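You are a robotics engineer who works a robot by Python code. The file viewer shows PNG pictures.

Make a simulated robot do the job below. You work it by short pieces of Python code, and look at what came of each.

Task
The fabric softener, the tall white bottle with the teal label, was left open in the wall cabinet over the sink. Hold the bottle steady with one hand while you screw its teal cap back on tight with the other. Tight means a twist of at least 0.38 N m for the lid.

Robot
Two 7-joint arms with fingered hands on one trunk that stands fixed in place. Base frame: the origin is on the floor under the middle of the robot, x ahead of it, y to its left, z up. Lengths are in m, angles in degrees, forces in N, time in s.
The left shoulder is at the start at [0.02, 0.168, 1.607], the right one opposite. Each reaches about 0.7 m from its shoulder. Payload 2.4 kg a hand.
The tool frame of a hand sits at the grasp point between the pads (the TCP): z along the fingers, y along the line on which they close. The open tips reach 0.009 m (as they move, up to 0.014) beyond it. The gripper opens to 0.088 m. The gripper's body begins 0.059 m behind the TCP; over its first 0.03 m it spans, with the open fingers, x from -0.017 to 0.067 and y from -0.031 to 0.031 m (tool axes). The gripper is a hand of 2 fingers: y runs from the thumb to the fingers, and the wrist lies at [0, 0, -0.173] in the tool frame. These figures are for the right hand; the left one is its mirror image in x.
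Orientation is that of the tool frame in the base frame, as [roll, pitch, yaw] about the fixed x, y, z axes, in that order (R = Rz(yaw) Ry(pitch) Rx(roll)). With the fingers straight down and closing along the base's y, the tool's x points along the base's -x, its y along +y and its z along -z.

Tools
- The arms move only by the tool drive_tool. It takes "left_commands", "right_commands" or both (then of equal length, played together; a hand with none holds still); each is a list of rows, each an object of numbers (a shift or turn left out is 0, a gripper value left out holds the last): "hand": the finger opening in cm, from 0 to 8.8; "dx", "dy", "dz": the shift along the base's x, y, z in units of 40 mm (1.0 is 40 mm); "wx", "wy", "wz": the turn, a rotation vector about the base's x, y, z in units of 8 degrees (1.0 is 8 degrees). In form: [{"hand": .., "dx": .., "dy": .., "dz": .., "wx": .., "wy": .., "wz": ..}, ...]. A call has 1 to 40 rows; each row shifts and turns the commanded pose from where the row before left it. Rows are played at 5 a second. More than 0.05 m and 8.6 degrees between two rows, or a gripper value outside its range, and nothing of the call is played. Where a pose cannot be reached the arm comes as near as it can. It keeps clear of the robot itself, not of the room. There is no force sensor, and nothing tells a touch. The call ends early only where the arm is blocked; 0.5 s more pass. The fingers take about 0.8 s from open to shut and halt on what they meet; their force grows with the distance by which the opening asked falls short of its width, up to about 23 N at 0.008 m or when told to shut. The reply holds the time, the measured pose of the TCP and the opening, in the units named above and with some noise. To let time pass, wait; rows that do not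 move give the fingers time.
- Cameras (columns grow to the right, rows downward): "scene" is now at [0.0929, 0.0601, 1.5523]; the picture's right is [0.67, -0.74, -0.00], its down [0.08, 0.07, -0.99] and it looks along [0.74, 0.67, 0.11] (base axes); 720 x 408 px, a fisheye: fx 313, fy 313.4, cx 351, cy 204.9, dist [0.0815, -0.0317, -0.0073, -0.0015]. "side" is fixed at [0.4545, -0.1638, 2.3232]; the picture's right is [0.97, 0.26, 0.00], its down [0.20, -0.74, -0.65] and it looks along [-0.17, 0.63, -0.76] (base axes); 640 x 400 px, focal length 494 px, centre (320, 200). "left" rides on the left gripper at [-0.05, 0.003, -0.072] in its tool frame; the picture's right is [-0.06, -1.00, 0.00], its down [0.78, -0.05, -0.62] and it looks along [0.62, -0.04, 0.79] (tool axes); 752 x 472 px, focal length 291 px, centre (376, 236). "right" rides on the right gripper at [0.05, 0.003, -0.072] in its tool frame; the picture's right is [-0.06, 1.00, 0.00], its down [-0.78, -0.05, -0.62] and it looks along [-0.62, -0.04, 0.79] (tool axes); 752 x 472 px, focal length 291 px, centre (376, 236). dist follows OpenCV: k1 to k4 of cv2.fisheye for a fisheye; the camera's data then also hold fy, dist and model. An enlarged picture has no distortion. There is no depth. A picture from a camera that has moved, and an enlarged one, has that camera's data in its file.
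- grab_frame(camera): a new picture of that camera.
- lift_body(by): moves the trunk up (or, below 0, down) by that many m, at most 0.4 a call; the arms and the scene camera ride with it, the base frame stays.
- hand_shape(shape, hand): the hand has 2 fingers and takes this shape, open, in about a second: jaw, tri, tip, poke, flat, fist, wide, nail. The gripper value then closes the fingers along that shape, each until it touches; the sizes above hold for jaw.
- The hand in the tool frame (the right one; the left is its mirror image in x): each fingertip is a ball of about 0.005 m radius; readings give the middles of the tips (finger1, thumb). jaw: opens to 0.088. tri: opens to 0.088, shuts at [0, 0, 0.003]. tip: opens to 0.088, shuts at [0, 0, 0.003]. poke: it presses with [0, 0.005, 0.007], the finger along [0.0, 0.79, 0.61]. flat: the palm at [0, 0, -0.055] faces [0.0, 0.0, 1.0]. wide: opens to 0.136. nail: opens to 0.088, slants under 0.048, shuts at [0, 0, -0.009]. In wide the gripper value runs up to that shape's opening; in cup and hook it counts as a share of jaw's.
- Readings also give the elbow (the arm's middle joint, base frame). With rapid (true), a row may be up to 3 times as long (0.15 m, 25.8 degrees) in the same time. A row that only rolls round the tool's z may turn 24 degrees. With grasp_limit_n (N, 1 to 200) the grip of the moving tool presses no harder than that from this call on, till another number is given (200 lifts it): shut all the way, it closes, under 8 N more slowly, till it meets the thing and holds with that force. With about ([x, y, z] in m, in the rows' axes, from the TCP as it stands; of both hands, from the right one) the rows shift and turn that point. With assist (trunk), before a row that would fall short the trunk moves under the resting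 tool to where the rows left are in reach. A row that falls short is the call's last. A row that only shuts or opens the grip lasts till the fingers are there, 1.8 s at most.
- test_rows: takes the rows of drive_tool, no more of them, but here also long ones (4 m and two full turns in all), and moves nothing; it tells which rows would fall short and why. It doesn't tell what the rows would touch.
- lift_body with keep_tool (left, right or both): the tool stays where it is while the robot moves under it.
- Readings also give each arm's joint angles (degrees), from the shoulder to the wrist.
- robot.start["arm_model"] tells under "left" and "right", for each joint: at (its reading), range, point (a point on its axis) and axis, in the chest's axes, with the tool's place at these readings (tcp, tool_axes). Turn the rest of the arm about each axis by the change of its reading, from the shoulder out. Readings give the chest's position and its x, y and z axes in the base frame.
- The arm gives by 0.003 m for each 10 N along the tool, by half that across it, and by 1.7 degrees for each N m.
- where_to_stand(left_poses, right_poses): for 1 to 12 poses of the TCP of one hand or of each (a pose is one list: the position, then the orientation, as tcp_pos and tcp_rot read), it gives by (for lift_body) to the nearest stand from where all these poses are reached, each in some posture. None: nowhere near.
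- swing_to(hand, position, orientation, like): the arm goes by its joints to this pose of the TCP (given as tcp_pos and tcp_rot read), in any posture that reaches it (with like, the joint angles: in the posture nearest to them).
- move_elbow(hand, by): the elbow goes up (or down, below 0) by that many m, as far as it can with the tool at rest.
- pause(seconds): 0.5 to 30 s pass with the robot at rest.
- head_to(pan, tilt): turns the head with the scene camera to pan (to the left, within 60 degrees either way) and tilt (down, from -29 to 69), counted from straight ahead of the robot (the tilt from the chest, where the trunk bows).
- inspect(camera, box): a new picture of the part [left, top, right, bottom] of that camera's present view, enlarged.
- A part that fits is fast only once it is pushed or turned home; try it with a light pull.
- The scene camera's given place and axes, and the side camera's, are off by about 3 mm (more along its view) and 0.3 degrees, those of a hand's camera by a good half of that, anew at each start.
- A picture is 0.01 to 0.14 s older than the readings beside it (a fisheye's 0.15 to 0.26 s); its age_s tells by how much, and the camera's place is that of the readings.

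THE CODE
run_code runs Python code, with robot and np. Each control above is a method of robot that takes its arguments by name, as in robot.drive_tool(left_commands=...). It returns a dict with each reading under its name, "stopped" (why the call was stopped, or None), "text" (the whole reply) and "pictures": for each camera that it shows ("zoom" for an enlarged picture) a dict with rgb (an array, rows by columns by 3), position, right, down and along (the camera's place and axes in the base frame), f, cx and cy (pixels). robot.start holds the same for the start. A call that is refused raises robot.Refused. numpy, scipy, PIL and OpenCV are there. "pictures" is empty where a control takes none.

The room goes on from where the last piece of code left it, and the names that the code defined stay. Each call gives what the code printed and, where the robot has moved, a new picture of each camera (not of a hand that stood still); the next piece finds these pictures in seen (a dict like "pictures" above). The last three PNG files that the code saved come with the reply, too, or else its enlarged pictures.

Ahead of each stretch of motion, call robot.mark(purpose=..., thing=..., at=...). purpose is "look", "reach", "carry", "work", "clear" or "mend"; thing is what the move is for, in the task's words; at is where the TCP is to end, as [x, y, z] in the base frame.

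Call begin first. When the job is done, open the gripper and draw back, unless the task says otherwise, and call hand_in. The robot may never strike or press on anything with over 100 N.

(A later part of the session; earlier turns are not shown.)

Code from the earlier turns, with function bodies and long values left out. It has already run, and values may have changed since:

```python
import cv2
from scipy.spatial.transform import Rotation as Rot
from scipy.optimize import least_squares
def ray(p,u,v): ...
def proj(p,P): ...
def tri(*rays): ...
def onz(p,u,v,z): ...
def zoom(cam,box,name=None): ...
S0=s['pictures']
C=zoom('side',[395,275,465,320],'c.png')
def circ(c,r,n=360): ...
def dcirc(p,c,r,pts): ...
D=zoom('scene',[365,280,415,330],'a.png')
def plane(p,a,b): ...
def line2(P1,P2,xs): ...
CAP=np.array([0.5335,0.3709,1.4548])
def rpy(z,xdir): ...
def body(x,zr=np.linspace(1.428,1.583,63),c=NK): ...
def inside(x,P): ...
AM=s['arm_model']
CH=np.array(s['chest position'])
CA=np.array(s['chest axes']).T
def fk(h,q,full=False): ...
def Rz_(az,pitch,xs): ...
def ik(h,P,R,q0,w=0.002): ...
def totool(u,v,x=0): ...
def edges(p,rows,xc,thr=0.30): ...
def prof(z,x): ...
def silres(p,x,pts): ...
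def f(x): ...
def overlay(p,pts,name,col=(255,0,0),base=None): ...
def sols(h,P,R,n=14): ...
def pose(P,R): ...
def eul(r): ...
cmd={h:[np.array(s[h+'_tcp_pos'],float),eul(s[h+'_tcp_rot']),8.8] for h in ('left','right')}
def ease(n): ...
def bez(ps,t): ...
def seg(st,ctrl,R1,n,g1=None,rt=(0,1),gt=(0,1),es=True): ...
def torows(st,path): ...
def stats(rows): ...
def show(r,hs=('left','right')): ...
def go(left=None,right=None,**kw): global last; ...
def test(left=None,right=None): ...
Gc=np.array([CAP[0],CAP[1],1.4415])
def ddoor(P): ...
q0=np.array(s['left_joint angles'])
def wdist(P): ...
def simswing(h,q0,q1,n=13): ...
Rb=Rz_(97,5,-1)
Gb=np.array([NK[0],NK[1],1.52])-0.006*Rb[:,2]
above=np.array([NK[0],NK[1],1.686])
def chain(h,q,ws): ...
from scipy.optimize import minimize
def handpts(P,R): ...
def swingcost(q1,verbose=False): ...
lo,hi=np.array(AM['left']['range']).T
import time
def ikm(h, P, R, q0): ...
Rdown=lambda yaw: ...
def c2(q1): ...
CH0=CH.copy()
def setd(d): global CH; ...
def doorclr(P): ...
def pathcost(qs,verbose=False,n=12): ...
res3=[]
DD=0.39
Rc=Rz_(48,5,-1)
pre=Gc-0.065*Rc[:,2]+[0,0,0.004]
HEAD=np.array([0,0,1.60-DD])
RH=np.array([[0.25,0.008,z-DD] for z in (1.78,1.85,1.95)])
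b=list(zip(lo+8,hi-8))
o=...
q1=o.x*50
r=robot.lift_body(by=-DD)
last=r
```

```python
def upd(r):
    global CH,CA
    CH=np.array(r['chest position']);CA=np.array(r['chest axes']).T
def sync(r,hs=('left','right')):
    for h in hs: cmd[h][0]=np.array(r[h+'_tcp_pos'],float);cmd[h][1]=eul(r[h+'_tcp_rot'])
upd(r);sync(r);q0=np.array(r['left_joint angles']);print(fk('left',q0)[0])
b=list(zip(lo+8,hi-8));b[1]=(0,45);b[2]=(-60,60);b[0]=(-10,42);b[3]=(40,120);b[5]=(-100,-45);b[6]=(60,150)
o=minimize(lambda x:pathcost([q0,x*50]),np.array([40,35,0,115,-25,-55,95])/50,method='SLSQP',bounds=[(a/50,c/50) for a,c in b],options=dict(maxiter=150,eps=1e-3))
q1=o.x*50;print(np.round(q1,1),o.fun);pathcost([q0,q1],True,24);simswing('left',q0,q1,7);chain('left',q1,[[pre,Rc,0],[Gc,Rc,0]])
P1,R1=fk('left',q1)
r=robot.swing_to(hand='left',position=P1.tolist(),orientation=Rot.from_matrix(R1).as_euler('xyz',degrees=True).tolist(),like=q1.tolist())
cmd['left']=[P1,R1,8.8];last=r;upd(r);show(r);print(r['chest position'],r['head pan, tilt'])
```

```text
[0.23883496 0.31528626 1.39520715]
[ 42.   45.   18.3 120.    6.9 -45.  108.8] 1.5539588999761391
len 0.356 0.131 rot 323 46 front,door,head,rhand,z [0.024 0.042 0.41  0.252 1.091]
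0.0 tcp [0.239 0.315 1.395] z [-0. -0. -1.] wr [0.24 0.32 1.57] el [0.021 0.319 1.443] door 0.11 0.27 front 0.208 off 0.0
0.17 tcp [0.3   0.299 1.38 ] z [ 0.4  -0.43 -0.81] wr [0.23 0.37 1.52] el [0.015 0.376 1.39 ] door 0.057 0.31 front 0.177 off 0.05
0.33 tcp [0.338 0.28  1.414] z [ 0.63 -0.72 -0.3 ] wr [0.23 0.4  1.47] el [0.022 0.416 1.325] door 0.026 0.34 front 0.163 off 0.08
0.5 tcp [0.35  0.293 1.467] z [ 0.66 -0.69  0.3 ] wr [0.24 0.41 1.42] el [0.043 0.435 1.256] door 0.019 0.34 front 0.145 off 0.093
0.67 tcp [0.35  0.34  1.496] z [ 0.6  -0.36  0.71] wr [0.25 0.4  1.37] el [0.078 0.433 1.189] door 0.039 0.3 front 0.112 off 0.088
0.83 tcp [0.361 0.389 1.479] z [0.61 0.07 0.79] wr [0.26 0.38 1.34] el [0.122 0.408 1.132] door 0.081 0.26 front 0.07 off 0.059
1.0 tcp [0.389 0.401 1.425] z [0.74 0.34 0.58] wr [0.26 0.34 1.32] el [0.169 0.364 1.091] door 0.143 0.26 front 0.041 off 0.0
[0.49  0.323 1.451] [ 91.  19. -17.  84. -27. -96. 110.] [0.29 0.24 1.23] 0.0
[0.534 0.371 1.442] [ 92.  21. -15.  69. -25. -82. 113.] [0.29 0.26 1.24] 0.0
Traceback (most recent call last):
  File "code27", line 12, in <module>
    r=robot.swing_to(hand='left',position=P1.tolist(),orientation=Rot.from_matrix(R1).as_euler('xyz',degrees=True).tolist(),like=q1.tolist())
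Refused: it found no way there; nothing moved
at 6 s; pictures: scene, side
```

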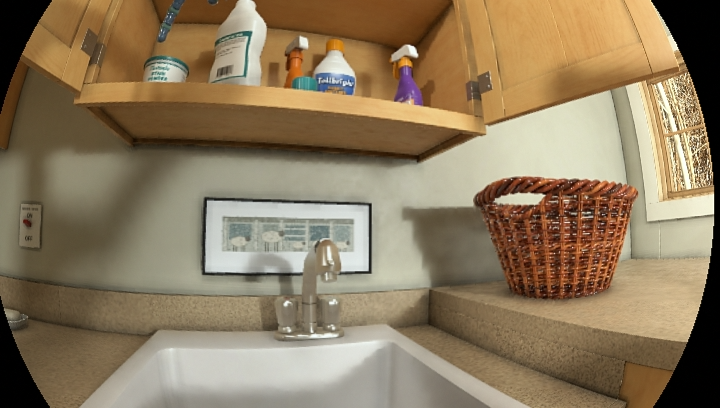

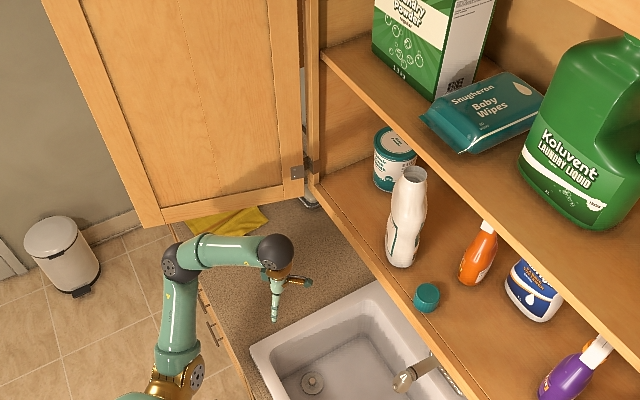

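```python
from scipy.optimize import differential_evolution
def pathcost(qs,verbose=False,n=10):
    Lp=0;Lr=0;Pp,Rp=fk('left',qs[0]);m=[];Pa=Pp;zs_=[]
    for qa,qb in zip(qs,qs[1:]):
      for t in np.linspace(0,1,n+1)[1:]:
        q=qa+(qb-qa)*t;P,R,pts,_=fk('left',q,True)
        Lp+=np.linalg.norm(P-Pp);Lr+=np.arccos(np.clip((np.trace(R@Rp.T)-1)/2,-1,1));Pp,Rp=P,R
        hp=handpts(P,R);fr=0.6-(hp[:,0]+hp[:,1])/2**.5;fr[4]-=.03;zs_.append(P[2])
        m.append([fr.min(),doorclr(pts[3])-.0465,np.linalg.norm(hp-HEAD,axis=1).min(),np.linalg.norm(hp[:,None]-RH[None],axis=2).min(),min(hp[:,2].min(),pts[3][2])])
    m=np.array(m);pen=np.maximum(0,np.array([.07,.04,.22,.16,1.06])-m.min(0)).sum()+max(0,min(Pa[2],P[2])-min(zs_)-0.03)
    rem=np.linalg.norm(P-pre);ra=np.arccos(np.clip((np.trace(R@Rc.T)-1)/2,-1,1))
    if verbose: print('len',round(Lp,3),round(rem,3),'rot',round(np.degrees(Lr)),round(np.degrees(ra)),'front,door,head,rhand,z',m.min(0).round(3),'sink',round(min(Pa[2],P[2])-min(zs_),3))
    return Lp+1.2*rem+0.12*(Lr+1.3*ra)+15*pen
res4=[]
for bb in ([(10,70),(10,55),(-40,30),(90,125),(-60,20),(-90,-30),(70,140)],[(10,70),(10,55),(-40,30),(90,125),(30,140),(40,100),(-90,20)]):
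    o=differential_evolution(lambda x:pathcost([q0,x]),bb,popsize=8,maxiter=45,seed=1,polish=False)
    q1=o.x;res4.append(q1);print(np.round(q1,1),o.fun);pathcost([q0,q1],True,24);simswing('left',q0,q1,7);chain('left',q1,[[pre,Rc,0],[Gc,Rc,0]])
```

```text
[ 45.9  48.3   2.1 123.3  -3.  -34.4  93.5] 1.143047794175165
len 0.241 0.092 rot 290 68 front,door,head,rhand,z [0.071 0.041 0.41  0.252 1.106] sink 0.028
0.0 tcp [0.239 0.315 1.395] z [-0. -0. -1.] wr [0.24 0.32 1.57] el [0.021 0.319 1.443] door 0.11 0.27 front 0.208 off 0.0
0.17 tcp [0.295 0.31  1.367] z [ 0.37 -0.38 -0.85] wr [0.23 0.38 1.51] el [0.013 0.375 1.391] door 0.057 0.3 front 0.172 off 0.043
0.33 tcp [0.34  0.29  1.379] z [ 0.6  -0.67 -0.43] wr [0.24 0.41 1.45] el [0.019 0.415 1.327] door 0.025 0.34 front 0.154 off 0.047
0.5 tcp [0.366 0.28  1.414] z [ 0.67 -0.73  0.1 ] wr [0.25 0.41 1.4 ] el [0.041 0.435 1.26 ] door 0.019 0.36 front 0.143 off 0.029
0.67 tcp [0.378 0.289 1.447] z [ 0.64 -0.54  0.54] wr [0.27 0.38 1.35] el [0.077 0.433 1.196] door 0.038 0.36 front 0.128 off 0.016
0.83 tcp [0.388 0.303 1.457] z [ 0.63 -0.22  0.75] wr [0.28 0.34 1.33] el [0.124 0.411 1.143] door 0.08 0.35 front 0.111 off 0.018
1.0 tcp [0.402 0.299 1.443] z [0.7  0.06 0.71] wr [0.28 0.29 1.32] el [0.174 0.369 1.106] door 0.141 0.36 front 0.104 off 0.0
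[0.49  0.323 1.451] [ 89.  14. -11.  84. -33. -93. 105.] [0.3  0.23 1.23] 0.0
[0.534 0.371 1.442] [ 91.  17.  -9.  69. -30. -80. 109.] [0.29 0.24 1.24] 0.0
[ 40.9  53.9  -7.1 109.9  60.2  40.9 -13. ] 1.117353310645588
len 0.204 0.146 rot 214 107 front,door,head,rhand,z [0.069 0.042 0.392 0.239 1.108] sink 0.029
0.0 tcp [0.239 0.315 1.395] z [-0. -0. -1.] wr [0.24 0.32 1.57] el [0.021 0.319 1.443] door 0.11 0.27 front 0.208 off 0.0
0.17 tcp [0.257 0.296 1.367] z [ 0.13 -0.51 -0.85] wr [0.23 0.38 1.51] el [0.015 0.373 1.394] door 0.06 0.29 front 0.209 off 0.037
0.33 tcp [0.269 0.272 1.374] z [ 0.15 -0.89 -0.44] wr [0.24 0.43 1.45] el [0.02  0.412 1.334] door 0.029 0.32 front 0.217 off 0.049
0.5 tcp [0.276 0.265 1.401] z [ 0.08 -0.99  0.1 ] wr [0.26 0.44 1.38] el [0.039 0.433 1.27 ] door 0.019 0.33 front 0.217 off 0.042
0.67 tcp [0.287 0.279 1.428] z [-0.01 -0.81  0.58] wr [0.29 0.42 1.33] el [0.069 0.435 1.206] door 0.032 0.32 front 0.2 off 0.027
0.83 tcp [0.312 0.296 1.439] z [-0.02 -0.47  0.88] wr [0.32 0.38 1.29] el [0.109 0.418 1.151] door 0.066 0.32 front 0.17 off 0.015
1.0 tcp [0.35  0.289 1.436] z [ 0.07 -0.17  0.98] wr [0.34 0.32 1.27] el [0.153 0.383 1.108] door 0.118 0.34 front 0.149 off 0.0
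[0.49  0.323 1.451] [ 89.   7.  -2.  84. 139.  89. -81.] [0.3  0.2  1.23] 0.0
[0.534 0.371 1.442] [ 91.  11.   0.  69. 142.  77. -76.] [0.3  0.22 1.24] 0.0
at 6 s; pictures: none, as the robot has not moved
```

```python
def tryswing(cs,h='left'):
    global last
    for c in cs:
        c=np.array(c,float);P1,R1=fk(h,c)
        try:
            r=robot.swing_to(hand=h,position=P1.tolist(),orientation=Rot.from_matrix(R1).as_euler('xyz',degrees=True).tolist(),like=c.tolist())
            cmd[h][0]=P1;cmd[h][1]=R1;last=r;upd(r);show(r);print(r['chest position'],r['head pan, tilt']);return r
        except robot.Refused as e: print(np.round(c),'refused',e)
r=tryswing(res4)
```

```text
[ 46.  48.   2. 123.  -3. -34.  93.] refused it found no way there; nothing moved
[ 41.  54.  -7. 110.  60.  41. -13.] refused it found no way there; nothing moved
at 6 s; pictures: scene, side
```

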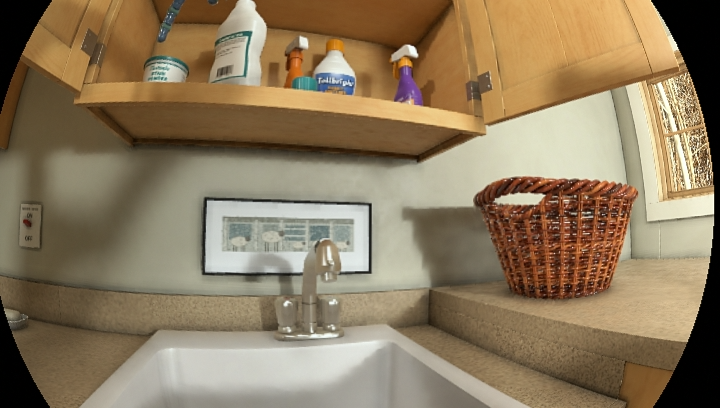

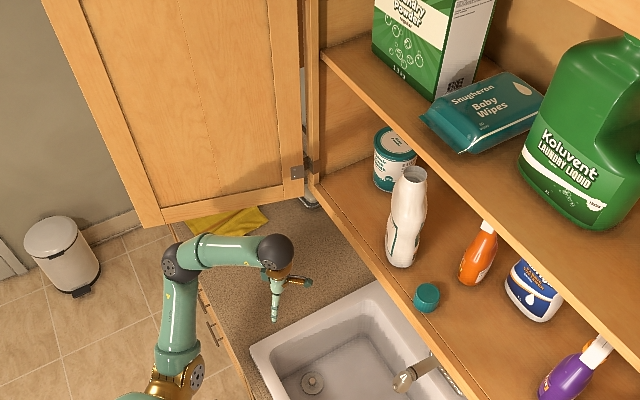

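```python
def jpath(qa,qb,n,g=8.8,t1=1):
    return [[*fk('left',qa+(qb-qa)*t*t1),g] for t in np.arange(1,n+1)/n]
lowb=[[np.array([.474,.397,1.26]),Rb,8.8],[np.array([.463,.486,1.25]),Rb,8.8]]
for q1 in res4:
    p=jpath(q0,q1,24)
    print('--');_=test(p+[[pre,Rc,7.6],[Gc,Rc,7.6],[pre,Rc,7.6]]+lowb)
print('direct');_=test(seg(cmd['left'],[pre],Rc,10)+[[Gc,Rc,7.6],[pre,Rc,7.6]]+lowb)
```

```text
--
(29, np.float64(0.2057), np.float64(68.24))
left hand would fall short: row 25, 26, 27 (row 25: joint 5 at its end (1 is at the shoulder); short by 0.075 m and 56.0 degrees; another posture of the arm reaches the last pose; with assist the robot looks for a place from which the rows are in reach)
left fingertips at the last pose, as now bent (base frame): [[0.413, 0.482, 1.249], [0.511, 0.494, 1.25]]
--
(29, np.float64(0.2057), np.float64(106.77))
left hand would fall short: row 25, 26, 27, 28, 29 (row 25: joint 1, 5 at its end (1 is at the shoulder); short by 0.049 m and 37.0 degrees; another posture of the arm reaches the last pose; with assist the robot looks for a place from which the rows are in reach)
left fingertips at the last pose, as now bent (base frame): [[0.413, 0.482, 1.25], [0.511, 0.494, 1.25]]
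direct
(14, np.float64(0.2057), np.float64(49.0))
left hand would fall short: row 13 (row 13: joint 2, 6 at its end (1 is at the shoulder); short by 0.015 m and 4.0 degrees; another posture of the arm reaches the last pose; with assist the robot looks for a place from which the rows are in reach)
left fingertips at the last pose, as now bent (base frame): [[0.413, 0.482, 1.25], [0.511, 0.494, 1.25]]
at 6 s; pictures: scene, side
```

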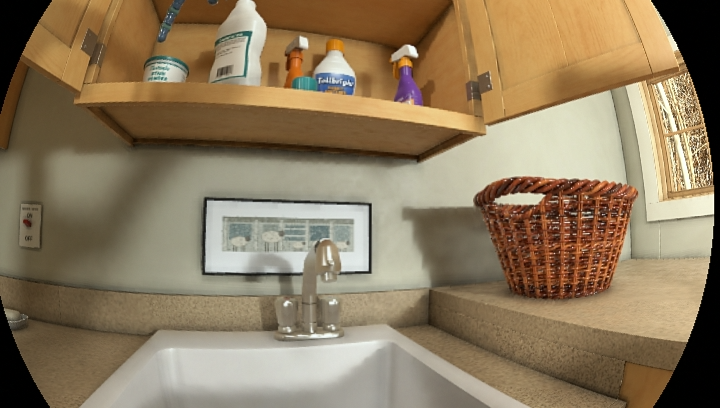

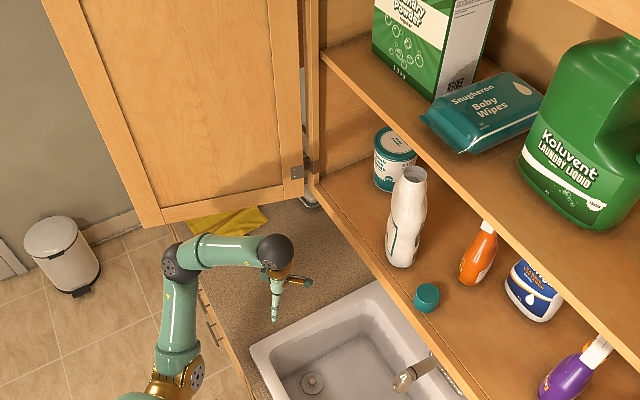

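```python
p=jpath(q0,res4[0],8,t1=0.25)
off=cmd['left'][0]-fk('left',q0)[0]
p=[[P+off,R,g] for P,R,g in p]
print(stats(torows(cmd['left'],p)))
r=go(left=p);upd(r)
q0=np.array(r['left_joint angles'])
res5=[]
for bb in ([(10,70),(10,55),(-40,30),(90,125),(-60,20),(-90,-30),(70,140)],[(10,70),(10,55),(-40,30),(90,125),(30,140),(40,100),(-90,20)]):
    o=differential_evolution(lambda x:pathcost([q0,x]),bb,popsize=8,maxiter=45,seed=1,polish=False)
    q1=o.x;res5.append(q1);print(np.round(q1,1),o.fun);pathcost([q0,q1],True,24);simswing('left',q0,q1,7);chain('left',q1,[[pre,Rc,0],[Gc,Rc,0]])
```

```text
(8, np.float64(0.0136), np.float64(8.31))
t 8.5 stopped None
left [0.322  0.3022 1.3684] err mm [-0.6 -0.   0.4] deg [-0.14  0.32  0.  ] w 0.088 [[-0.0003, 0.0489, 0.0039], [0.0007, -0.0502, 0.0029]] q [21.5, 124.0, 6.2, 90.9, -22.7, 76.2, -43.3] el [0.0068, 0.3871, 1.3696]
[ 43.8  43.7   1.1 124.9 -14.1 -30.8  70.9] 0.89748404936671
len 0.122 0.104 rot 204 83 front,door,head,rhand,z [0.07  0.04  0.407 0.233 1.085] sink -0.0
0.0 tcp [0.318 0.299 1.367] z [ 0.51 -0.55 -0.66] wr [0.23 0.39 1.48] el [0.007 0.39  1.368] door 0.041 0.32 front 0.163 off 0.0
0.17 tcp [0.351 0.29  1.373] z [ 0.63 -0.7  -0.33] wr [0.24 0.41 1.43] el [0.018 0.42  1.315] door 0.021 0.34 front 0.147 off 0.017
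0.33 tcp [0.373 0.281 1.39 ] z [ 0.68 -0.73  0.04] wr [0.26 0.41 1.38] el [0.039 0.436 1.259] door 0.017 0.36 front 0.137 off 0.019
0.5 tcp [0.386 0.278 1.411] z [ 0.67 -0.64  0.38] wr [0.27 0.39 1.35] el [0.068 0.437 1.204] door 0.03 0.37 front 0.13 off 0.012
0.67 tcp [0.392 0.281 1.428] z [ 0.64 -0.44  0.64] wr [0.28 0.36 1.32] el [0.103 0.423 1.155] door 0.059 0.37 front 0.124 off 0.003
0.83 tcp [0.395 0.284 1.435] z [ 0.61 -0.19  0.77] wr [0.29 0.32 1.3 ] el [0.141 0.395 1.115] door 0.102 0.37 front 0.12 off 0.005
1.0 tcp [0.397 0.283 1.431] z [0.64 0.05 0.77] wr [0.29 0.27 1.3 ] el [0.18  0.355 1.085] door 0.156 0.37 front 0.12 off 0.0
[0.49  0.323 1.451] [ 89.   3.   2.  82. -45. -86.  96.] [0.3  0.18 1.23] 0.0
[0.534 0.371 1.442] [ 92.   8.   5.  67. -43. -74. 101.] [0.3  0.21 1.24] 0.0
[ 28.   52.7   1.2 109.5  33.3  40.2 -27.5] 0.9162303467239615
len 0.077 0.161 rot 136 133 front,door,head,rhand,z [0.07  0.04  0.408 0.235 1.078] sink 0.006
0.0 tcp [0.318 0.299 1.367] z [ 0.51 -0.55 -0.66] wr [0.23 0.39 1.48] el [0.007 0.39  1.368] door 0.041 0.32 front 0.163 off 0.0
0.17 tcp [0.326 0.28  1.362] z [ 0.46 -0.8  -0.4 ] wr [0.25 0.42 1.43] el [0.021 0.417 1.321] door 0.024 0.34 front 0.171 off 0.015
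0.33 tcp [0.33  0.267 1.365] z [ 0.38 -0.92 -0.08] wr [0.27 0.43 1.38] el [0.038 0.434 1.271] door 0.018 0.35 front 0.178 off 0.022
0.5 tcp [0.334 0.262 1.372] z [ 0.29 -0.92  0.26] wr [0.28 0.42 1.33] el [0.058 0.438 1.219] door 0.024 0.36 front 0.179 off 0.023
0.67 tcp [0.338 0.264 1.379] z [ 0.21 -0.81  0.55] wr [0.3  0.4  1.28] el [0.08  0.431 1.168] door 0.041 0.36 front 0.174 off 0.019
0.83 tcp [0.346 0.27  1.38 ] z [ 0.17 -0.62  0.77] wr [0.32 0.38 1.25] el [0.103 0.413 1.121] door 0.068 0.36 front 0.165 off 0.011
1.0 tcp [0.357 0.274 1.375] z [ 0.16 -0.39  0.91] wr [0.33 0.34 1.22] el [0.125 0.383 1.078] door 0.104 0.36 front 0.154 off 0.0
[0.49  0.323 1.451] [ 95. -17.  28.  82. 114.  68. -97.] [0.29 0.1  1.25] 0.0
[0.534 0.371 1.442] [ 97.  -8.  32.  67. 116.  60. -90.] [0.3  0.14 1.26] 0.0
at 9 s; pictures: scene, left, side
```

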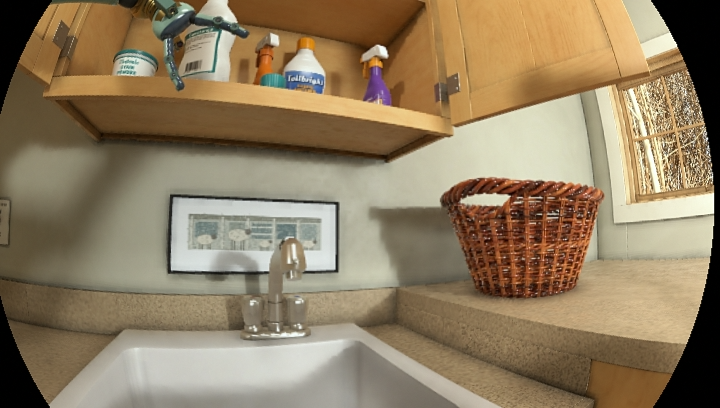

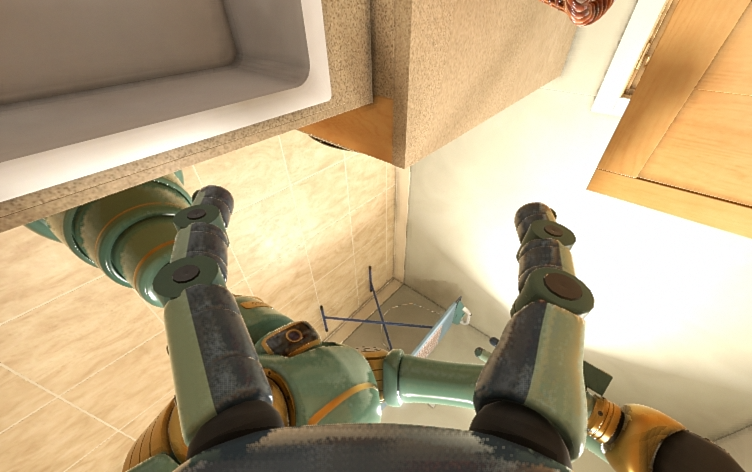

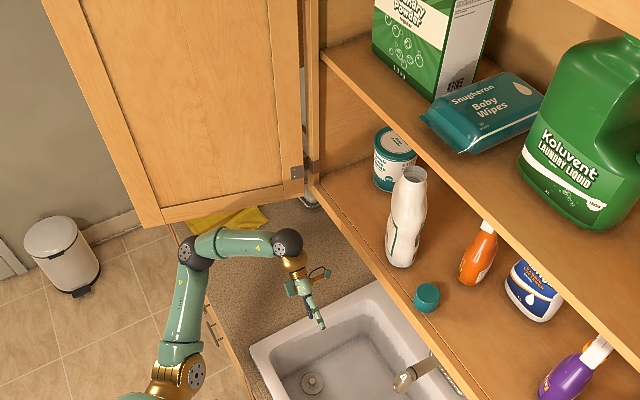

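```python
c=res4[0].copy();pathcost([q0,c],True,24)
r=tryswing([c,res5[0]])
```

```text
len 0.143 0.092 rot 229 68 front,door,head,rhand,z [0.068 0.039 0.417 0.254 1.103] sink -0.002
[ 46.  48.   2. 123.  -3. -34.  93.] refused it found no way there; nothing moved
[ 44.  44.   1. 125. -14. -31.  71.] refused it found no way there; nothing moved
at 9 s; pictures: scene, side
```

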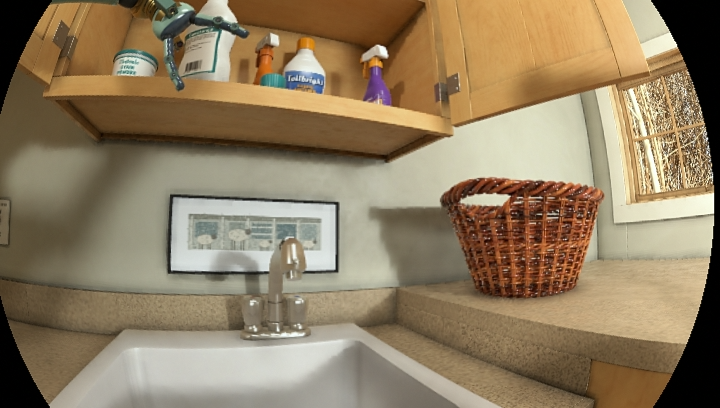

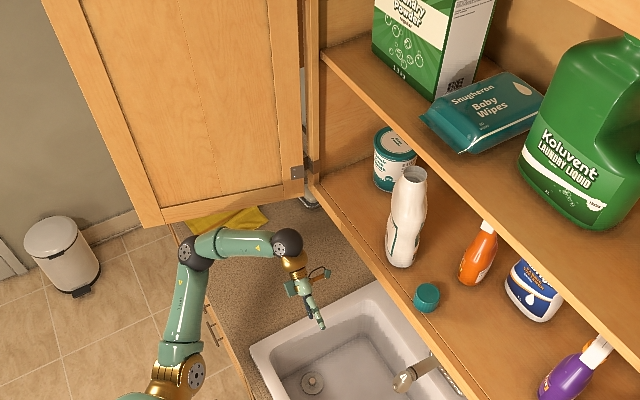

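```python
def jac(h,q):
    P,R,pts,ax=fk(h,q,True);return P,R,np.vstack([np.cross(ax,P-pts).T,ax.T]),pts
def track(h,q,path,it=4,lam=1e-4):
    lo,hi=np.array(AM[h]['range']).T;q=np.array(q,float);out=[]
    for P1,R1,_ in path:
        for _ in range(it):
            P,R,Jm,pts=jac(h,q);e=np.r_[P1-P,Rot.from_matrix(R1@R.T).as_rotvec()]
            Wt=np.diag([1,1,1,.3,.3,.3]);Jw=Wt@Jm
            q=np.clip(q+np.degrees(Jw.T@np.linalg.solve(Jw@Jw.T+lam*np.eye(6),Wt@e)),lo,hi)
        out.append(q.copy())
    return np.array(out)
qs_=np.array([12.0,144.3,13.1,80.1,-35.2,115.0,-84.8])
print(track('left',qs_,jpath(qs_,res4[0],8,t1=.25))[-1].round(1),q0)
def flow(q,vias,step=1.0):
    q=np.array(q,float);out=[q.copy()];vias=[np.array(v,float) for v in vias]
    ctrl=[q.copy()]+vias;N_=240
    for t in np.arange(1,N_+1)/N_:
        want=bez(ctrl,t)-bez(ctrl,t-1/N_)+0.02*(bez(ctrl,t)-q)
        P,R,Jm,pts=jac('left',q);Vt=np.linalg.svd(Jm)[2];nv=Vt[-1]
        q=q+want-nv*(nv@want);out.append(q.copy())
    return np.array(out)
def report(Q,k=20):
    for q in Q[::k]:
        P,R,Jm,pts=jac('left',q);hp=handpts(P,R)
        print(np.round(q).astype(int),'tcp',np.round(P,3),'z',np.round(R[:,2],2),'el',np.round(pts[3],2),'front',min(wdist(a) for a in hp).round(3),'sv',np.linalg.svd(np.diag([1,1,1,.3,.3,.3])@Jm)[1][-1].round(3))
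for vias in ([[40,70,0,120,-10,-10,70],[55,35,0,120,-10,-60,105],[89,14,-11,84,-33,-93,105]],[[35,70,0,110,30,45,-20],[50,30,0,115,120,60,-50],[89,7,-2,84,139,89,-81]]):
    Q=flow(q0,vias);report(Q);print()
```

```text
[ 21.8 127.1   2.   90.9 -18.7  74.8 -47.2] [ 21.5 124.    6.2  90.9 -22.7  76.2 -43.3]
[ 22 124   6  91 -23  76 -43] tcp [0.318 0.299 1.367] z [ 0.51 -0.55 -0.66] el [0.01 0.39 1.37] front 0.101 sv 0.086
[ 27 116  -1  98 -12  53 -23] tcp [0.354 0.287 1.379] z [ 0.66 -0.69 -0.29] el [0.01 0.41 1.33] front 0.091 sv 0.073
[ 30 109  -5 103   1  34  -7] tcp [0.38  0.287 1.396] z [ 0.74 -0.67  0.06] el [0.02 0.42 1.3 ] front 0.083 sv 0.057
[ 32  99  -6 107  15  17   4] tcp [0.398 0.297 1.41 ] z [ 0.77 -0.55  0.32] el [0.03 0.44 1.26] front 0.054 sv 0.03
[ 35  87  -4 110  24   1  13] tcp [0.413 0.313 1.417] z [ 0.8  -0.37  0.47] el [0.06 0.44 1.21] front 0.037 sv 0.011
[ 41  71  -1 112  28 -16  21] tcp [0.428 0.328 1.42 ] z [ 0.82 -0.18  0.54] el [0.11 0.42 1.16] front 0.028 sv 0.063
[ 48  53   3 112  24 -33  31] tcp [0.445 0.342 1.419] z [0.84 0.02 0.54] el [0.17 0.38 1.12] front 0.023 sv 0.097
[ 55  37   6 111  15 -48  43] tcp [0.462 0.35  1.416] z [0.86 0.19 0.46] el [0.22 0.33 1.1 ] front 0.021 sv 0.112
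[ 62  25   8 108   4 -59  54] tcp [0.479 0.349 1.413] z [0.88 0.32 0.35] el [0.25 0.28 1.11] front 0.009 sv 0.126
[ 69  15   8 104  -7 -68  64] tcp [0.493 0.338 1.413] z [0.89 0.41 0.22] el [0.28 0.24 1.13] front -0.0 sv 0.134
[ 76   8   7  99 -18 -76  73] tcp [0.504 0.32  1.42 ] z [0.88 0.47 0.08] el [0.29 0.21 1.16] front 0.003 sv 0.135
[ 83   3   5  92 -27 -84  81] tcp [0.508 0.298 1.432] z [ 0.85  0.52 -0.04] el [0.3  0.19 1.2 ] front 0.017 sv 0.127
[ 91   0   2  84 -36 -91  86] tcp [0.503 0.275 1.451] z [ 0.8   0.58 -0.14] el [0.3  0.17 1.23] front 0.04 sv 0.114

[ 22 124   6  91 -23  76 -43] tcp [0.318 0.299 1.367] z [ 0.51 -0.55 -0.66] el [0.01 0.39 1.37] front 0.101 sv 0.086
[ 25 110   6  95 -10  69 -38] tcp [0.316 0.269 1.376] z [ 0.42 -0.85 -0.31] el [0.02 0.42 1.31] front 0.109 sv 0.061
[ 28  96   6  99   4  64 -34] tcp [0.3   0.254 1.402] z [ 0.25 -0.96  0.11] el [0.04 0.44 1.25] front 0.121 sv 0.024
[ 30  84   6 102  20  61 -33] tcp [0.279 0.264 1.433] z [ 0.04 -0.86  0.5 ] el [0.07 0.44 1.2 ] front 0.115 sv 0.019
[ 36  71   5 105  34  58 -32] tcp [0.26  0.294 1.457] z [-0.17 -0.6   0.78] el [0.1  0.42 1.16] front 0.115 sv 0.055
[ 42  57   6 106  47  55 -32] tcp [0.251 0.335 1.468] z [-0.32 -0.23  0.92] el [0.14 0.4  1.12] front 0.118 sv 0.086
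[ 47  44   7 106  60  53 -34] tcp [0.257 0.377 1.465] z [-0.38  0.15  0.91] el [0.18 0.36 1.1 ] front 0.105 sv 0.097
[ 53  32   9 106  73  52 -38] tcp [0.279 0.411 1.454] z [-0.33  0.5   0.8 ] el [0.22 0.31 1.09] front 0.069 sv 0.094
[ 60  21  10 104  86  52 -45] tcp [0.318 0.429 1.441] z [-0.19  0.75  0.63] el [0.26 0.27 1.1 ] front 0.036 sv 0.09
[ 67  11  12 101  99  55 -54] tcp [0.367 0.426 1.435] z [0.04 0.89 0.45] el [0.28 0.23 1.12] front 0.011 sv 0.091
[ 75   3  12  96 111  59 -65] tcp [0.418 0.401 1.44 ] z [0.3  0.91 0.28] el [0.3  0.19 1.16] front 0.001 sv 0.097
[ 83  -3  12  91 121  67 -75] tcp [0.461 0.357 1.457] z [0.54 0.83 0.14] el [0.3  0.16 1.2 ] front 0.013 sv 0.105
[ 92  -8  12  84 128  75 -85] tcp [0.485 0.301 1.484] z [0.72 0.7  0.03] el [0.3  0.14 1.24] front 0.043 sv 0.107
at 9 s; pictures: none, as the robot has not moved
```

```python
from math import comb
def bern(n,T): return np.array([[comb(n,k)*t**k*(1-t)**(n-k) for k in range(n+1)] for t in T])
NS=30;BM=bern(5,np.linspace(0,1,NS+1))
def resid(x):
    Q=BM@np.vstack([q0,x.reshape(5,7)]);out=[];prev=None
    for i,q in enumerate(Q):
        P,R,Jm,pts=jac('left',q);hp=handpts(P,R);fr=0.6-(hp[:,0]+hp[:,1])/2**.5
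        lim=0.05 if i<NS-4 else 0.02
        if i:
            dq=np.radians(q-Q[i-1]);v=(Jm+prev)/2;tw=v@dq;nv=np.linalg.svd(v)[2][-1];nv=nv*np.sign(nv[0]+1e-9)
            out+=[*(tw[:3]*5.5),*(tw[3:]*.12*5.5),abs(nv@dq)*3.0,*(dq*.15)]
            out+=[8*max(0,lim-fr.min()),5*max(0,1.07-pts[3][2]),*(0.01*np.maximum(0,20-np.minimum(q-lo,hi-q)))]
        prev=Jm
    out+=[*(30*(P-pre)),*(6*Rot.from_matrix(R@Rc.T).as_rotvec())]
    return np.array(out)
plans=[]
for vias in ([[35,90,0,110,0,20,20],[42,60,0,120,10,-20,60],[55,35,0,120,-10,-60,95],[75,20,0,105,-25,-85,100],[89,14,-11,84,-33,-93,105]],[[30,90,0,110,10,55,-30],[35,60,0,115,50,45,-20],[50,30,0,115,100,55,-50],[75,15,0,105,125,75,-70],[89,7,-2,84,139,89,-81]]):
    t0=time.time();o=least_squares(resid,np.array(vias,float).ravel(),x_scale=20,max_nfev=35,diff_step=1e-4)
    Cq=np.vstack([q0,o.x.reshape(5,7)]);plans.append(Cq);Q=bern(5,np.linspace(0,1,241))@Cq;print(o.cost,time.time()-t0);report(Q,24)
    Ps=[fk('left',q) for q in Q[::4]];print('len',sum(np.linalg.norm(a[0]-b[0]) for a,b in zip(Ps,Ps[1:])),'rot',np.degrees(sum(Rot.from_matrix(a[1]@b[1].T).magnitude() for a,b in zip(Ps,Ps[1:]))))
    print('tracked',track('left',q0,[[*a,0] for a in Ps])[::10].round())
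```

```text
0.2141750641984066 5.250357627868652
[ 22 124   6  91 -23  76 -43] tcp [0.318 0.299 1.367] z [ 0.51 -0.55 -0.66] el [0.01 0.39 1.37] front 0.101 sv 0.086
[ 29 116  -1  95 -14  62 -26] tcp [0.335 0.296 1.378] z [ 0.61 -0.71 -0.35] el [0.   0.41 1.33] front 0.092 sv 0.07
[ 32 108  -6 100  -4  47 -15] tcp [0.358 0.289 1.388] z [ 0.65 -0.76 -0.05] el [0.01 0.43 1.3 ] front 0.093 sv 0.054
[ 34  99  -7 105   6  30  -7] tcp [0.38  0.286 1.405] z [ 0.69 -0.68  0.25] el [0.03 0.44 1.26] front 0.08 sv 0.03
[ 37  87  -5 110  16  10  -1] tcp [0.399 0.29  1.419] z [ 0.72 -0.5   0.48] el [0.06 0.44 1.22] front 0.059 sv 0.01
[ 42  71  -3 115  20 -12   6] tcp [0.414 0.294 1.425] z [ 0.77 -0.28  0.58] el [0.11 0.42 1.16] front 0.05 sv 0.06
[ 48  53   0 119  17 -33  15] tcp [0.425 0.298 1.431] z [ 0.8  -0.06  0.6 ] el [0.17 0.38 1.12] front 0.052 sv 0.104
[ 57  33   2 118   6 -51  26] tcp [0.437 0.305 1.44 ] z [0.81 0.18 0.55] el [0.23 0.32 1.11] front 0.053 sv 0.118
[ 67  15   4 113 -14 -65  42] tcp [0.454 0.314 1.445] z [0.8  0.44 0.4 ] el [0.28 0.24 1.13] front 0.05 sv 0.126
[ 78   2   6 101 -37 -75  63] tcp [0.47  0.315 1.448] z [0.75 0.64 0.16] el [0.3  0.18 1.17] front 0.045 sv 0.125
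[ 90  -5  11  83 -53 -80  91] tcp [0.49  0.323 1.451] z [ 0.67  0.74 -0.09] el [0.3  0.15 1.23] front 0.023 sv 0.107
len 0.20384358155179202 rot 283.75194241814444
tracked [[ 22. 124.   6.  91. -23.  76. -43.]
 [ 31. 111.  -5.  98.  -7.  52. -19.]
 [ 34.  96.  -6. 106.  10.  24.  -5.]
 [ 42.  71.  -2. 115.  22. -12.   5.]
 [ 54.  39.   2. 119.  11. -46.  20.]
 [ 71.   8.   6. 110. -23. -68.  46.]
 [ 91.  -7.  14.  83. -55. -78.  89.]]
0.20326544414547537 6.060818672180176
[ 22 124   6  91 -23  76 -43] tcp [0.318 0.299 1.367] z [ 0.51 -0.55 -0.66] el [0.01 0.39 1.37] front 0.101 sv 0.086
[ 14 115   8  82  -4  86 -39] tcp [0.312 0.303 1.371] z [ 0.31 -0.86 -0.4 ] el [0.03 0.41 1.34] front 0.084 sv 0.069
[ 14 105   5  84  11  84 -30] tcp [0.307 0.304 1.372] z [ 0.18 -0.98 -0.01] el [0.04 0.43 1.29] front 0.07 sv 0.046
[ 19  92   1  91  25  77 -22] tcp [0.31  0.306 1.38 ] z [ 0.1  -0.9   0.42] el [0.05 0.44 1.23] front 0.066 sv 0.008
[ 26  77  -3  98  39  66 -20] tcp [0.322 0.313 1.391] z [ 0.04 -0.62  0.78] el [0.08 0.43 1.17] front 0.08 sv 0.041
[ 34  60  -6 104  53  55 -25] tcp [0.343 0.319 1.4  ] z [ 0.01 -0.24  0.97] el [0.12 0.4  1.11] front 0.084 sv 0.082
[ 42  42  -7 107  68  47 -35] tcp [0.368 0.318 1.41 ] z [0.04 0.14 0.99] el [0.18 0.35 1.07] front 0.073 sv 0.089
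[ 50  25  -6 107  83  45 -50] tcp [0.394 0.314 1.422] z [0.11 0.45 0.88] el [0.23 0.28 1.07] front 0.066 sv 0.082
[ 60  10  -4 103  99  50 -65] tcp [0.424 0.313 1.435] z [0.25 0.7  0.67] el [0.27 0.21 1.09] front 0.053 sv 0.085
[ 73  -1   2  96 114  62 -79] tcp [0.46  0.317 1.443] z [0.46 0.82 0.34] el [0.29 0.17 1.15] front 0.035 sv 0.1
[ 90  -6  13  83 126  79 -90] tcp [0.49  0.323 1.451] z [ 0.67  0.74 -0.09] el [0.3  0.15 1.23] front 0.023 sv 0.107
len 0.2214862713881877 rot 267.3561707530815
tracked [[ 22. 124.   6.  91. -23.  76. -43.]
 [ 13. 108.   8.  83.   5.  86. -32.]
 [ 16.  90.   2.  93.  33.  74. -23.]
 [ 34.  61.  -7. 104.  54.  55. -26.]
 [ 47.  30.  -7. 107.  78.  45. -45.]
 [ 64.   5.  -1. 101. 104.  52. -71.]
 [ 91.  -7.  14.  83. 125.  78. -90.]]
at 9 s; pictures: none, as the robot has not moved
```

```python
def resample(Cq,n,g1=7.6):
    Q=bern(5,np.linspace(0,1,601))@Cq;Ps=[fk('left',q) for q in Q]
    d=np.r_[0,np.cumsum([max(np.linalg.norm(a[0]-b[0])/.04,np.degrees(Rot.from_matrix(a[1]@b[1].T).magnitude())/8) for a,b in zip(Ps,Ps[1:])])]
    w=np.ones(n);w[0]=.6;w[-1]=.45;w[-2]=.8;tt=np.cumsum(w)/w.sum()
    offP=cmd['left'][0]-Ps[0][0];offR=Rot.from_matrix(cmd['left'][1]@Ps[0][1].T).as_rotvec();out=[]
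    for t in tt:
        q=(bern(5,[np.interp(t*d[-1],d,np.linspace(0,1,601))])@Cq)[0];P,R=fk('left',q)
        out.append([P+offP*(1-t),Rot.from_rotvec(offR*(1-t)).as_matrix()@R,8.8+(g1-8.8)*t])
    out[-1]=[pre.copy(),Rc.copy(),g1]
    return out
dz=np.array([0,0,-0.26])
probe=[[Gc,Rc,7.6],[above+dz,Rz_(55,5,-1),7.6],[Gb-.09*Rb[:,2]+dz,Rb,7.6],[Gb+dz,Rb,7.6],[np.array([.40,.10,1.02]),Rz_(25,5,-1),7.6]]
for Cq in plans:
    p=resample(Cq,35);print(stats(torows(cmd['left'],p)));_=test(p+probe)
```

```text
(35, np.float64(0.0084), np.float64(8.39))
(40, np.float64(0.4596), np.float64(72.0))
every row is in reach
left fingertips at the last pose, as now bent (base frame): [[0.381, 0.145, 1.02], [0.423, 0.055, 1.02]]
(35, np.float64(0.0122), np.float64(7.9))
(40, np.float64(0.4596), np.float64(72.0))
left hand would fall short: row 31, 32, 33, 34, 35, 36, 37, 38, 39, 40 (row 31: joint 1, 5 at its end (1 is at the shoulder); short by 0.012 m and 8.0 degrees; another posture of the arm reaches the last pose; with assist the robot looks for a place from which the rows are in reach)
left fingertips at the last pose, as now bent (base frame): [[0.381, 0.145, 1.02], [0.423, 0.055, 1.02]]
at 9 s; pictures: scene, side
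```

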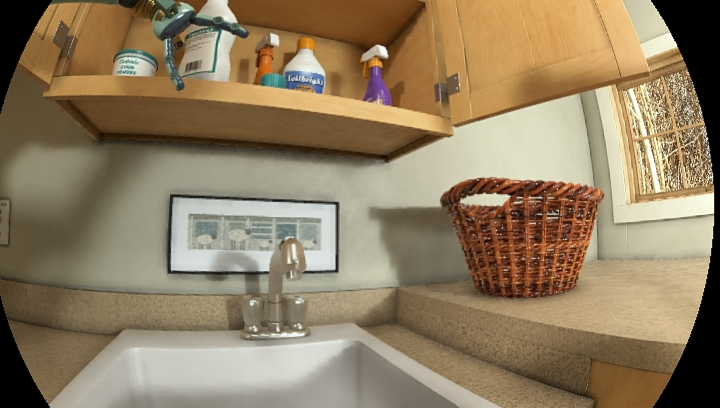

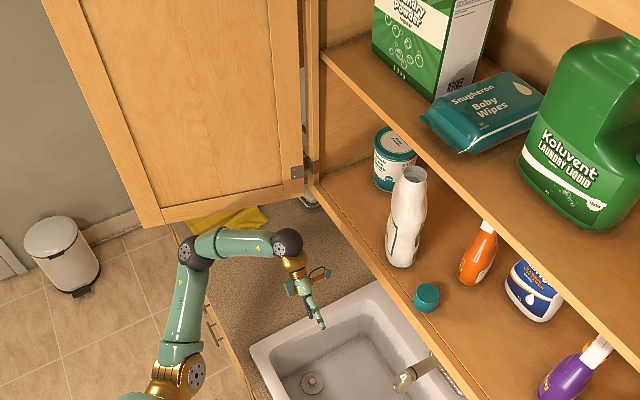

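```python
p=resample(plans[0],35)
robot.mark(purpose='reach',thing='teal cap',at=Gc.tolist())
r=go(left=p);upd(r);print(r['chest position'],r['head pan, tilt'])
```

```text
t 16.5 stopped None
left [0.4892 0.3215 1.4496] err mm [-1.  -1.3 -1.6] deg [ 0.27 -0.15 -0.  ] w 0.0766 [[-0.0005, 0.0442, 0.0039], [0.0007, -0.0438, 0.0037]] q [90.1, -4.1, 10.5, 84.3, -52.4, -81.1, 90.1] el [0.3025, 0.1528, 1.2293]
[0.0163, 0.0008, 1.2135] [22.9, -6.4]
at 17 s; pictures: scene, left, side
```

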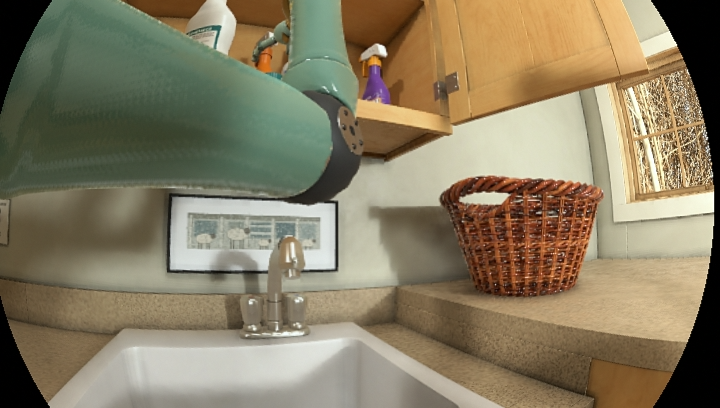

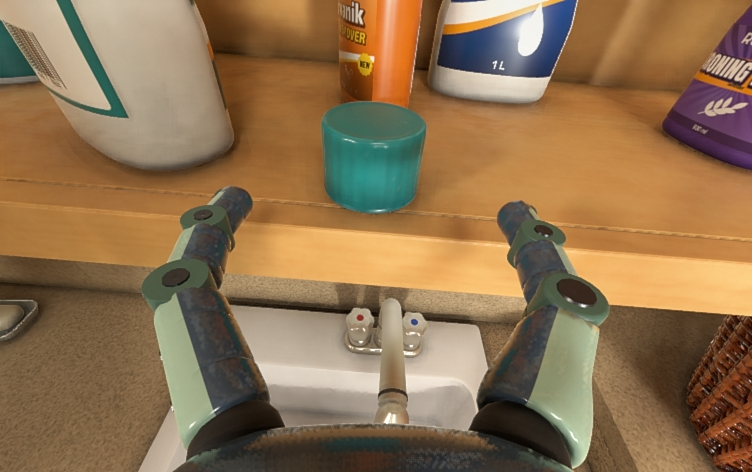

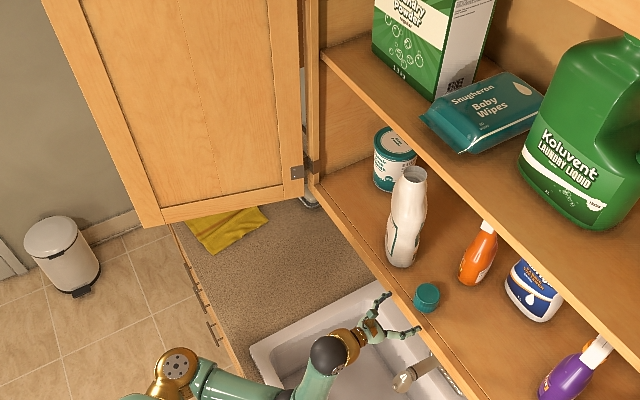

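```python
HC=zoom('left',[300,85,450,225],'a.png')
im=overlay(HC,circ([CAP[0],CAP[1],1.4548],.0236,90),None);im=overlay(HC,circ([CAP[0],CAP[1],1.4198],.0255,90),'b.png',base=im)
print({k:v for k,v in HC.items() if k!='rgb'})
```

```text
{'position': array([0.4428, 0.2745, 1.5057]), 'right': array([ 0.7441, -0.6655,  0.0597]), 'down': array([-0.4217, -0.537 , -0.7307]), 'along': array([ 0.5183,  0.5185, -0.6802]), 'f': 982.0, 'cx': 379.4, 'cy': 509.1, 'age_s': 0.121}
at 17 s; pictures: a.png, b.png
```

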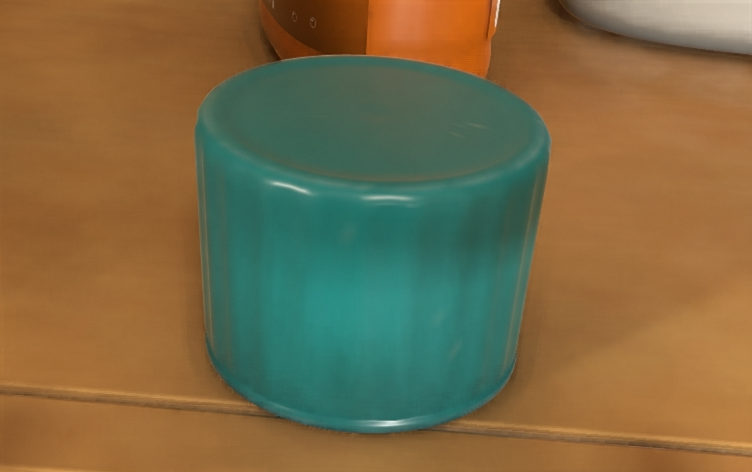

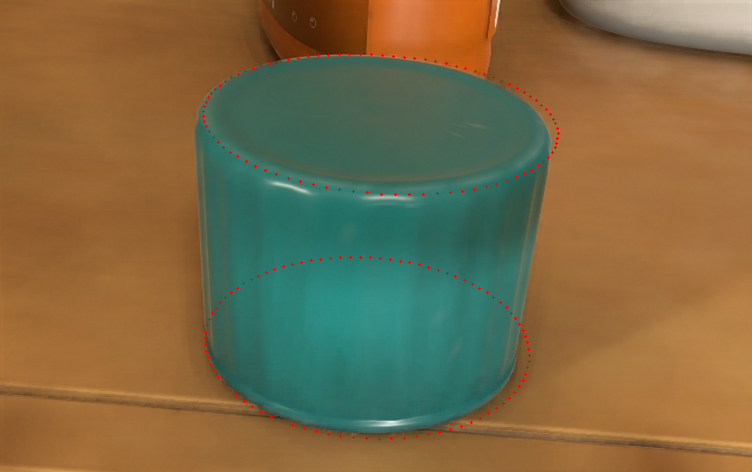

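```python
def tealmask(p):
    a=p['rgb'].astype(int);m=((a[...,1]-a[...,0]>8)&(a[...,2]-a[...,0]>0)).astype(np.uint8)
    m=cv2.morphologyEx(m,cv2.MORPH_OPEN,np.ones((3,3),np.uint8));n,l,st,_=cv2.connectedComponentsWithStats(m)
    return (l==1+np.argmax(st[1:,4])).astype(np.uint8)
def contour(m,k=80):
    c=max(cv2.findContours(m,cv2.RETR_EXTERNAL,cv2.CHAIN_APPROX_NONE)[0],key=len)[:,0,:];return c[::max(1,len(c)//k)].astype(float)
def capmodel(B,ax=(0,0,1),r=.0238,h=.035,n=90):
    ax=np.array(ax,float);ax/=np.linalg.norm(ax);e1=np.cross(ax,[0.3,1,0.1]);e1/=np.linalg.norm(e1);e2=np.cross(ax,e1);t=np.linspace(0,2*np.pi,n,endpoint=False)
    ring=np.outer(np.cos(t),e1)+np.outer(np.sin(t),e2)
    return np.vstack([np.array(B)+ax*z+ring*rr for z,rr in ((0,r),(.001,r+.0005),(h-.002,r),(h-.0006,r-.0006),(h,r-.002))])
def hullres(p,pts3,pts):
    H=cv2.convexHull(proj(p,pts3).astype(np.float32));sc=np.linalg.norm(pts3.mean(0)-p['position'])/p['f']
    return np.array([cv2.pointPolygonTest(H,(float(a),float(b)),True) for a,b in pts])*sc
cs=[(p,contour(tealmask(p))) for p in (HC,D,C)]
f=lambda x:np.concatenate([hullres(p,capmodel(x[:3],r=x[3],h=x[4]),c)*w for (p,c),w in zip(cs,(2,1,1))])
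o=least_squares(f,[.5335,.371,1.42,.0238,.035],x_scale=.001,diff_step=[1e-4,1e-4,5e-5,2e-3,2e-3],loss='soft_l1',f_scale=.0005);print(o.x,np.abs(o.fun).mean())
f1=lambda x:hullres(HC,capmodel([x[0],x[1],x[2]],r=o.x[3],h=x[3]),cs[0][1])
o1=least_squares(f1,[*o.x[:3],o.x[4]],x_scale=.001,diff_step=[1e-4,1e-4,5e-5,2e-3],loss='soft_l1',f_scale=.0005);print(o1.x,np.abs(o1.fun).mean())
CR,CHT=o.x[3],o.x[4];CB=o.x[:3]
```

```text
[0.53322201 0.37150596 1.41889186 0.02326939 0.03598551] 0.001246047201403499
[0.53339714 0.37198146 1.41834034 0.03651129] 0.00026295290712408017
at 17 s; pictures: none, as the robot has not moved
```

```python
sync(last,['left'])
Gc=np.array([.5333,.3717,1.441])-0.002*Rc[:,2]
p=seg(cmd['left'],[Gc],Rc,6)
p+=[[Gc,Rc,0.0]]
r=go(left=p,grasp_limit_n=10);upd(r)
```

```text
t 20.7 stopped None
left [0.5334 0.3715 1.4422] err mm [1.4 1.3 1. ] deg [-0.28 -0.18 -0.09] w 0.0416 [[-0.0002, 0.0235, 0.0033], [0.0002, -0.0291, 0.003]] q [93.3, 2.0, 14.2, 68.9, -49.4, -70.8, 96.0] el [0.302, 0.1861, 1.2426]
at 21 s; pictures: scene, left, side
```

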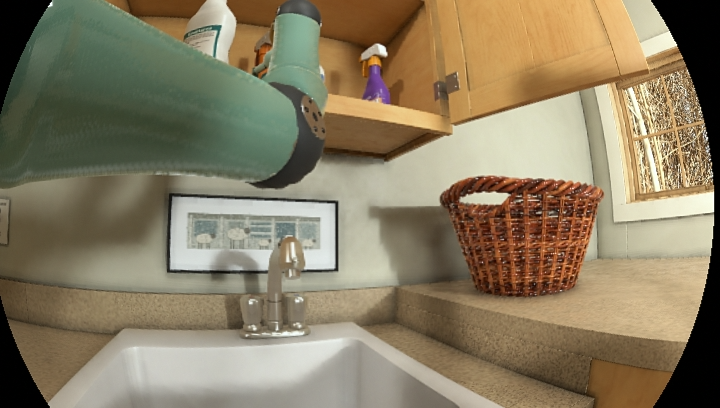

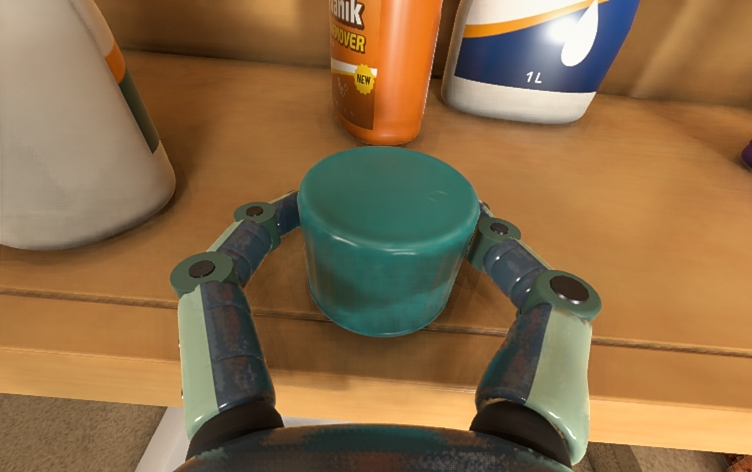

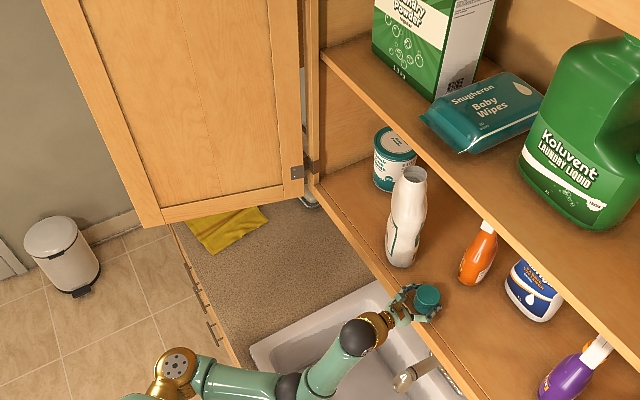

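```python
cmd['left'][0]=cmd['left'][0]+np.array([.001,.0013,.0014])
def tcp(r,h): return np.array(r[h+'_tcp_pos'],float),eul(r[h+'_tcp_rot'])
def fitcap(p,B0,ax0=(0,0,1),free_ax=True,save=None,excl=None):
    c=contour(tealmask(p),120)
    if excl is not None: c=c[~excl(c)]
    ax0=np.array(ax0,float)
    def f(x): return np.r_[hullres(p,capmodel(np.array(B0)+(x[:3]-1),ax0+np.r_[x[3:5]-1,0],CR,CHT),c),(x[3:5]-1)*(0.002 if free_ax else 10)]
    o=least_squares(f,np.ones(5),x_scale=[.001]*3+[.02]*2,diff_step=[1e-4]*3+[3e-3]*2,loss='cauchy',f_scale=.0004)
    B=np.array(B0)+o.x[:3]-1;ax=ax0+np.r_[o.x[3:5]-1,0];ax/=np.linalg.norm(ax)
    if save: overlay(p,capmodel(B,ax,CR,CHT)[np.r_[90:180,180:270]],save)
    return B,ax,np.median(np.abs(o.fun))
HC2=zoom('left',[260,130,520,350])
P,R=tcp(last,'left')
for fa in (False,True):
    B,ax,e=fitcap(HC2,[.5333,.3717,1.419],free_ax=fa,save='a.png');print(B,ax,e,'in tool',R.T@(B-P),'mid',R.T@(B+ax*.022-P))
```

```text
[0.53449147 0.36691078 1.42060275] [-6.41484321e-09 -1.85505567e-07  1.00000000e+00] 0.0002831397277477406 in tool [ 0.02177062 -0.0037653  -0.00074575] mid [-0.00014229 -0.0038881  -0.00269756]
[0.53470647 0.3672009  1.42044113] [-0.01640955 -0.02011407  0.99966302] 0.0002678562138428053 in tool [ 0.02189951 -0.00372951 -0.00037343] mid [ 4.47581326e-05 -3.88093390e-03 -2.89269619e-03]
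at 21 s; pictures: a.png
```

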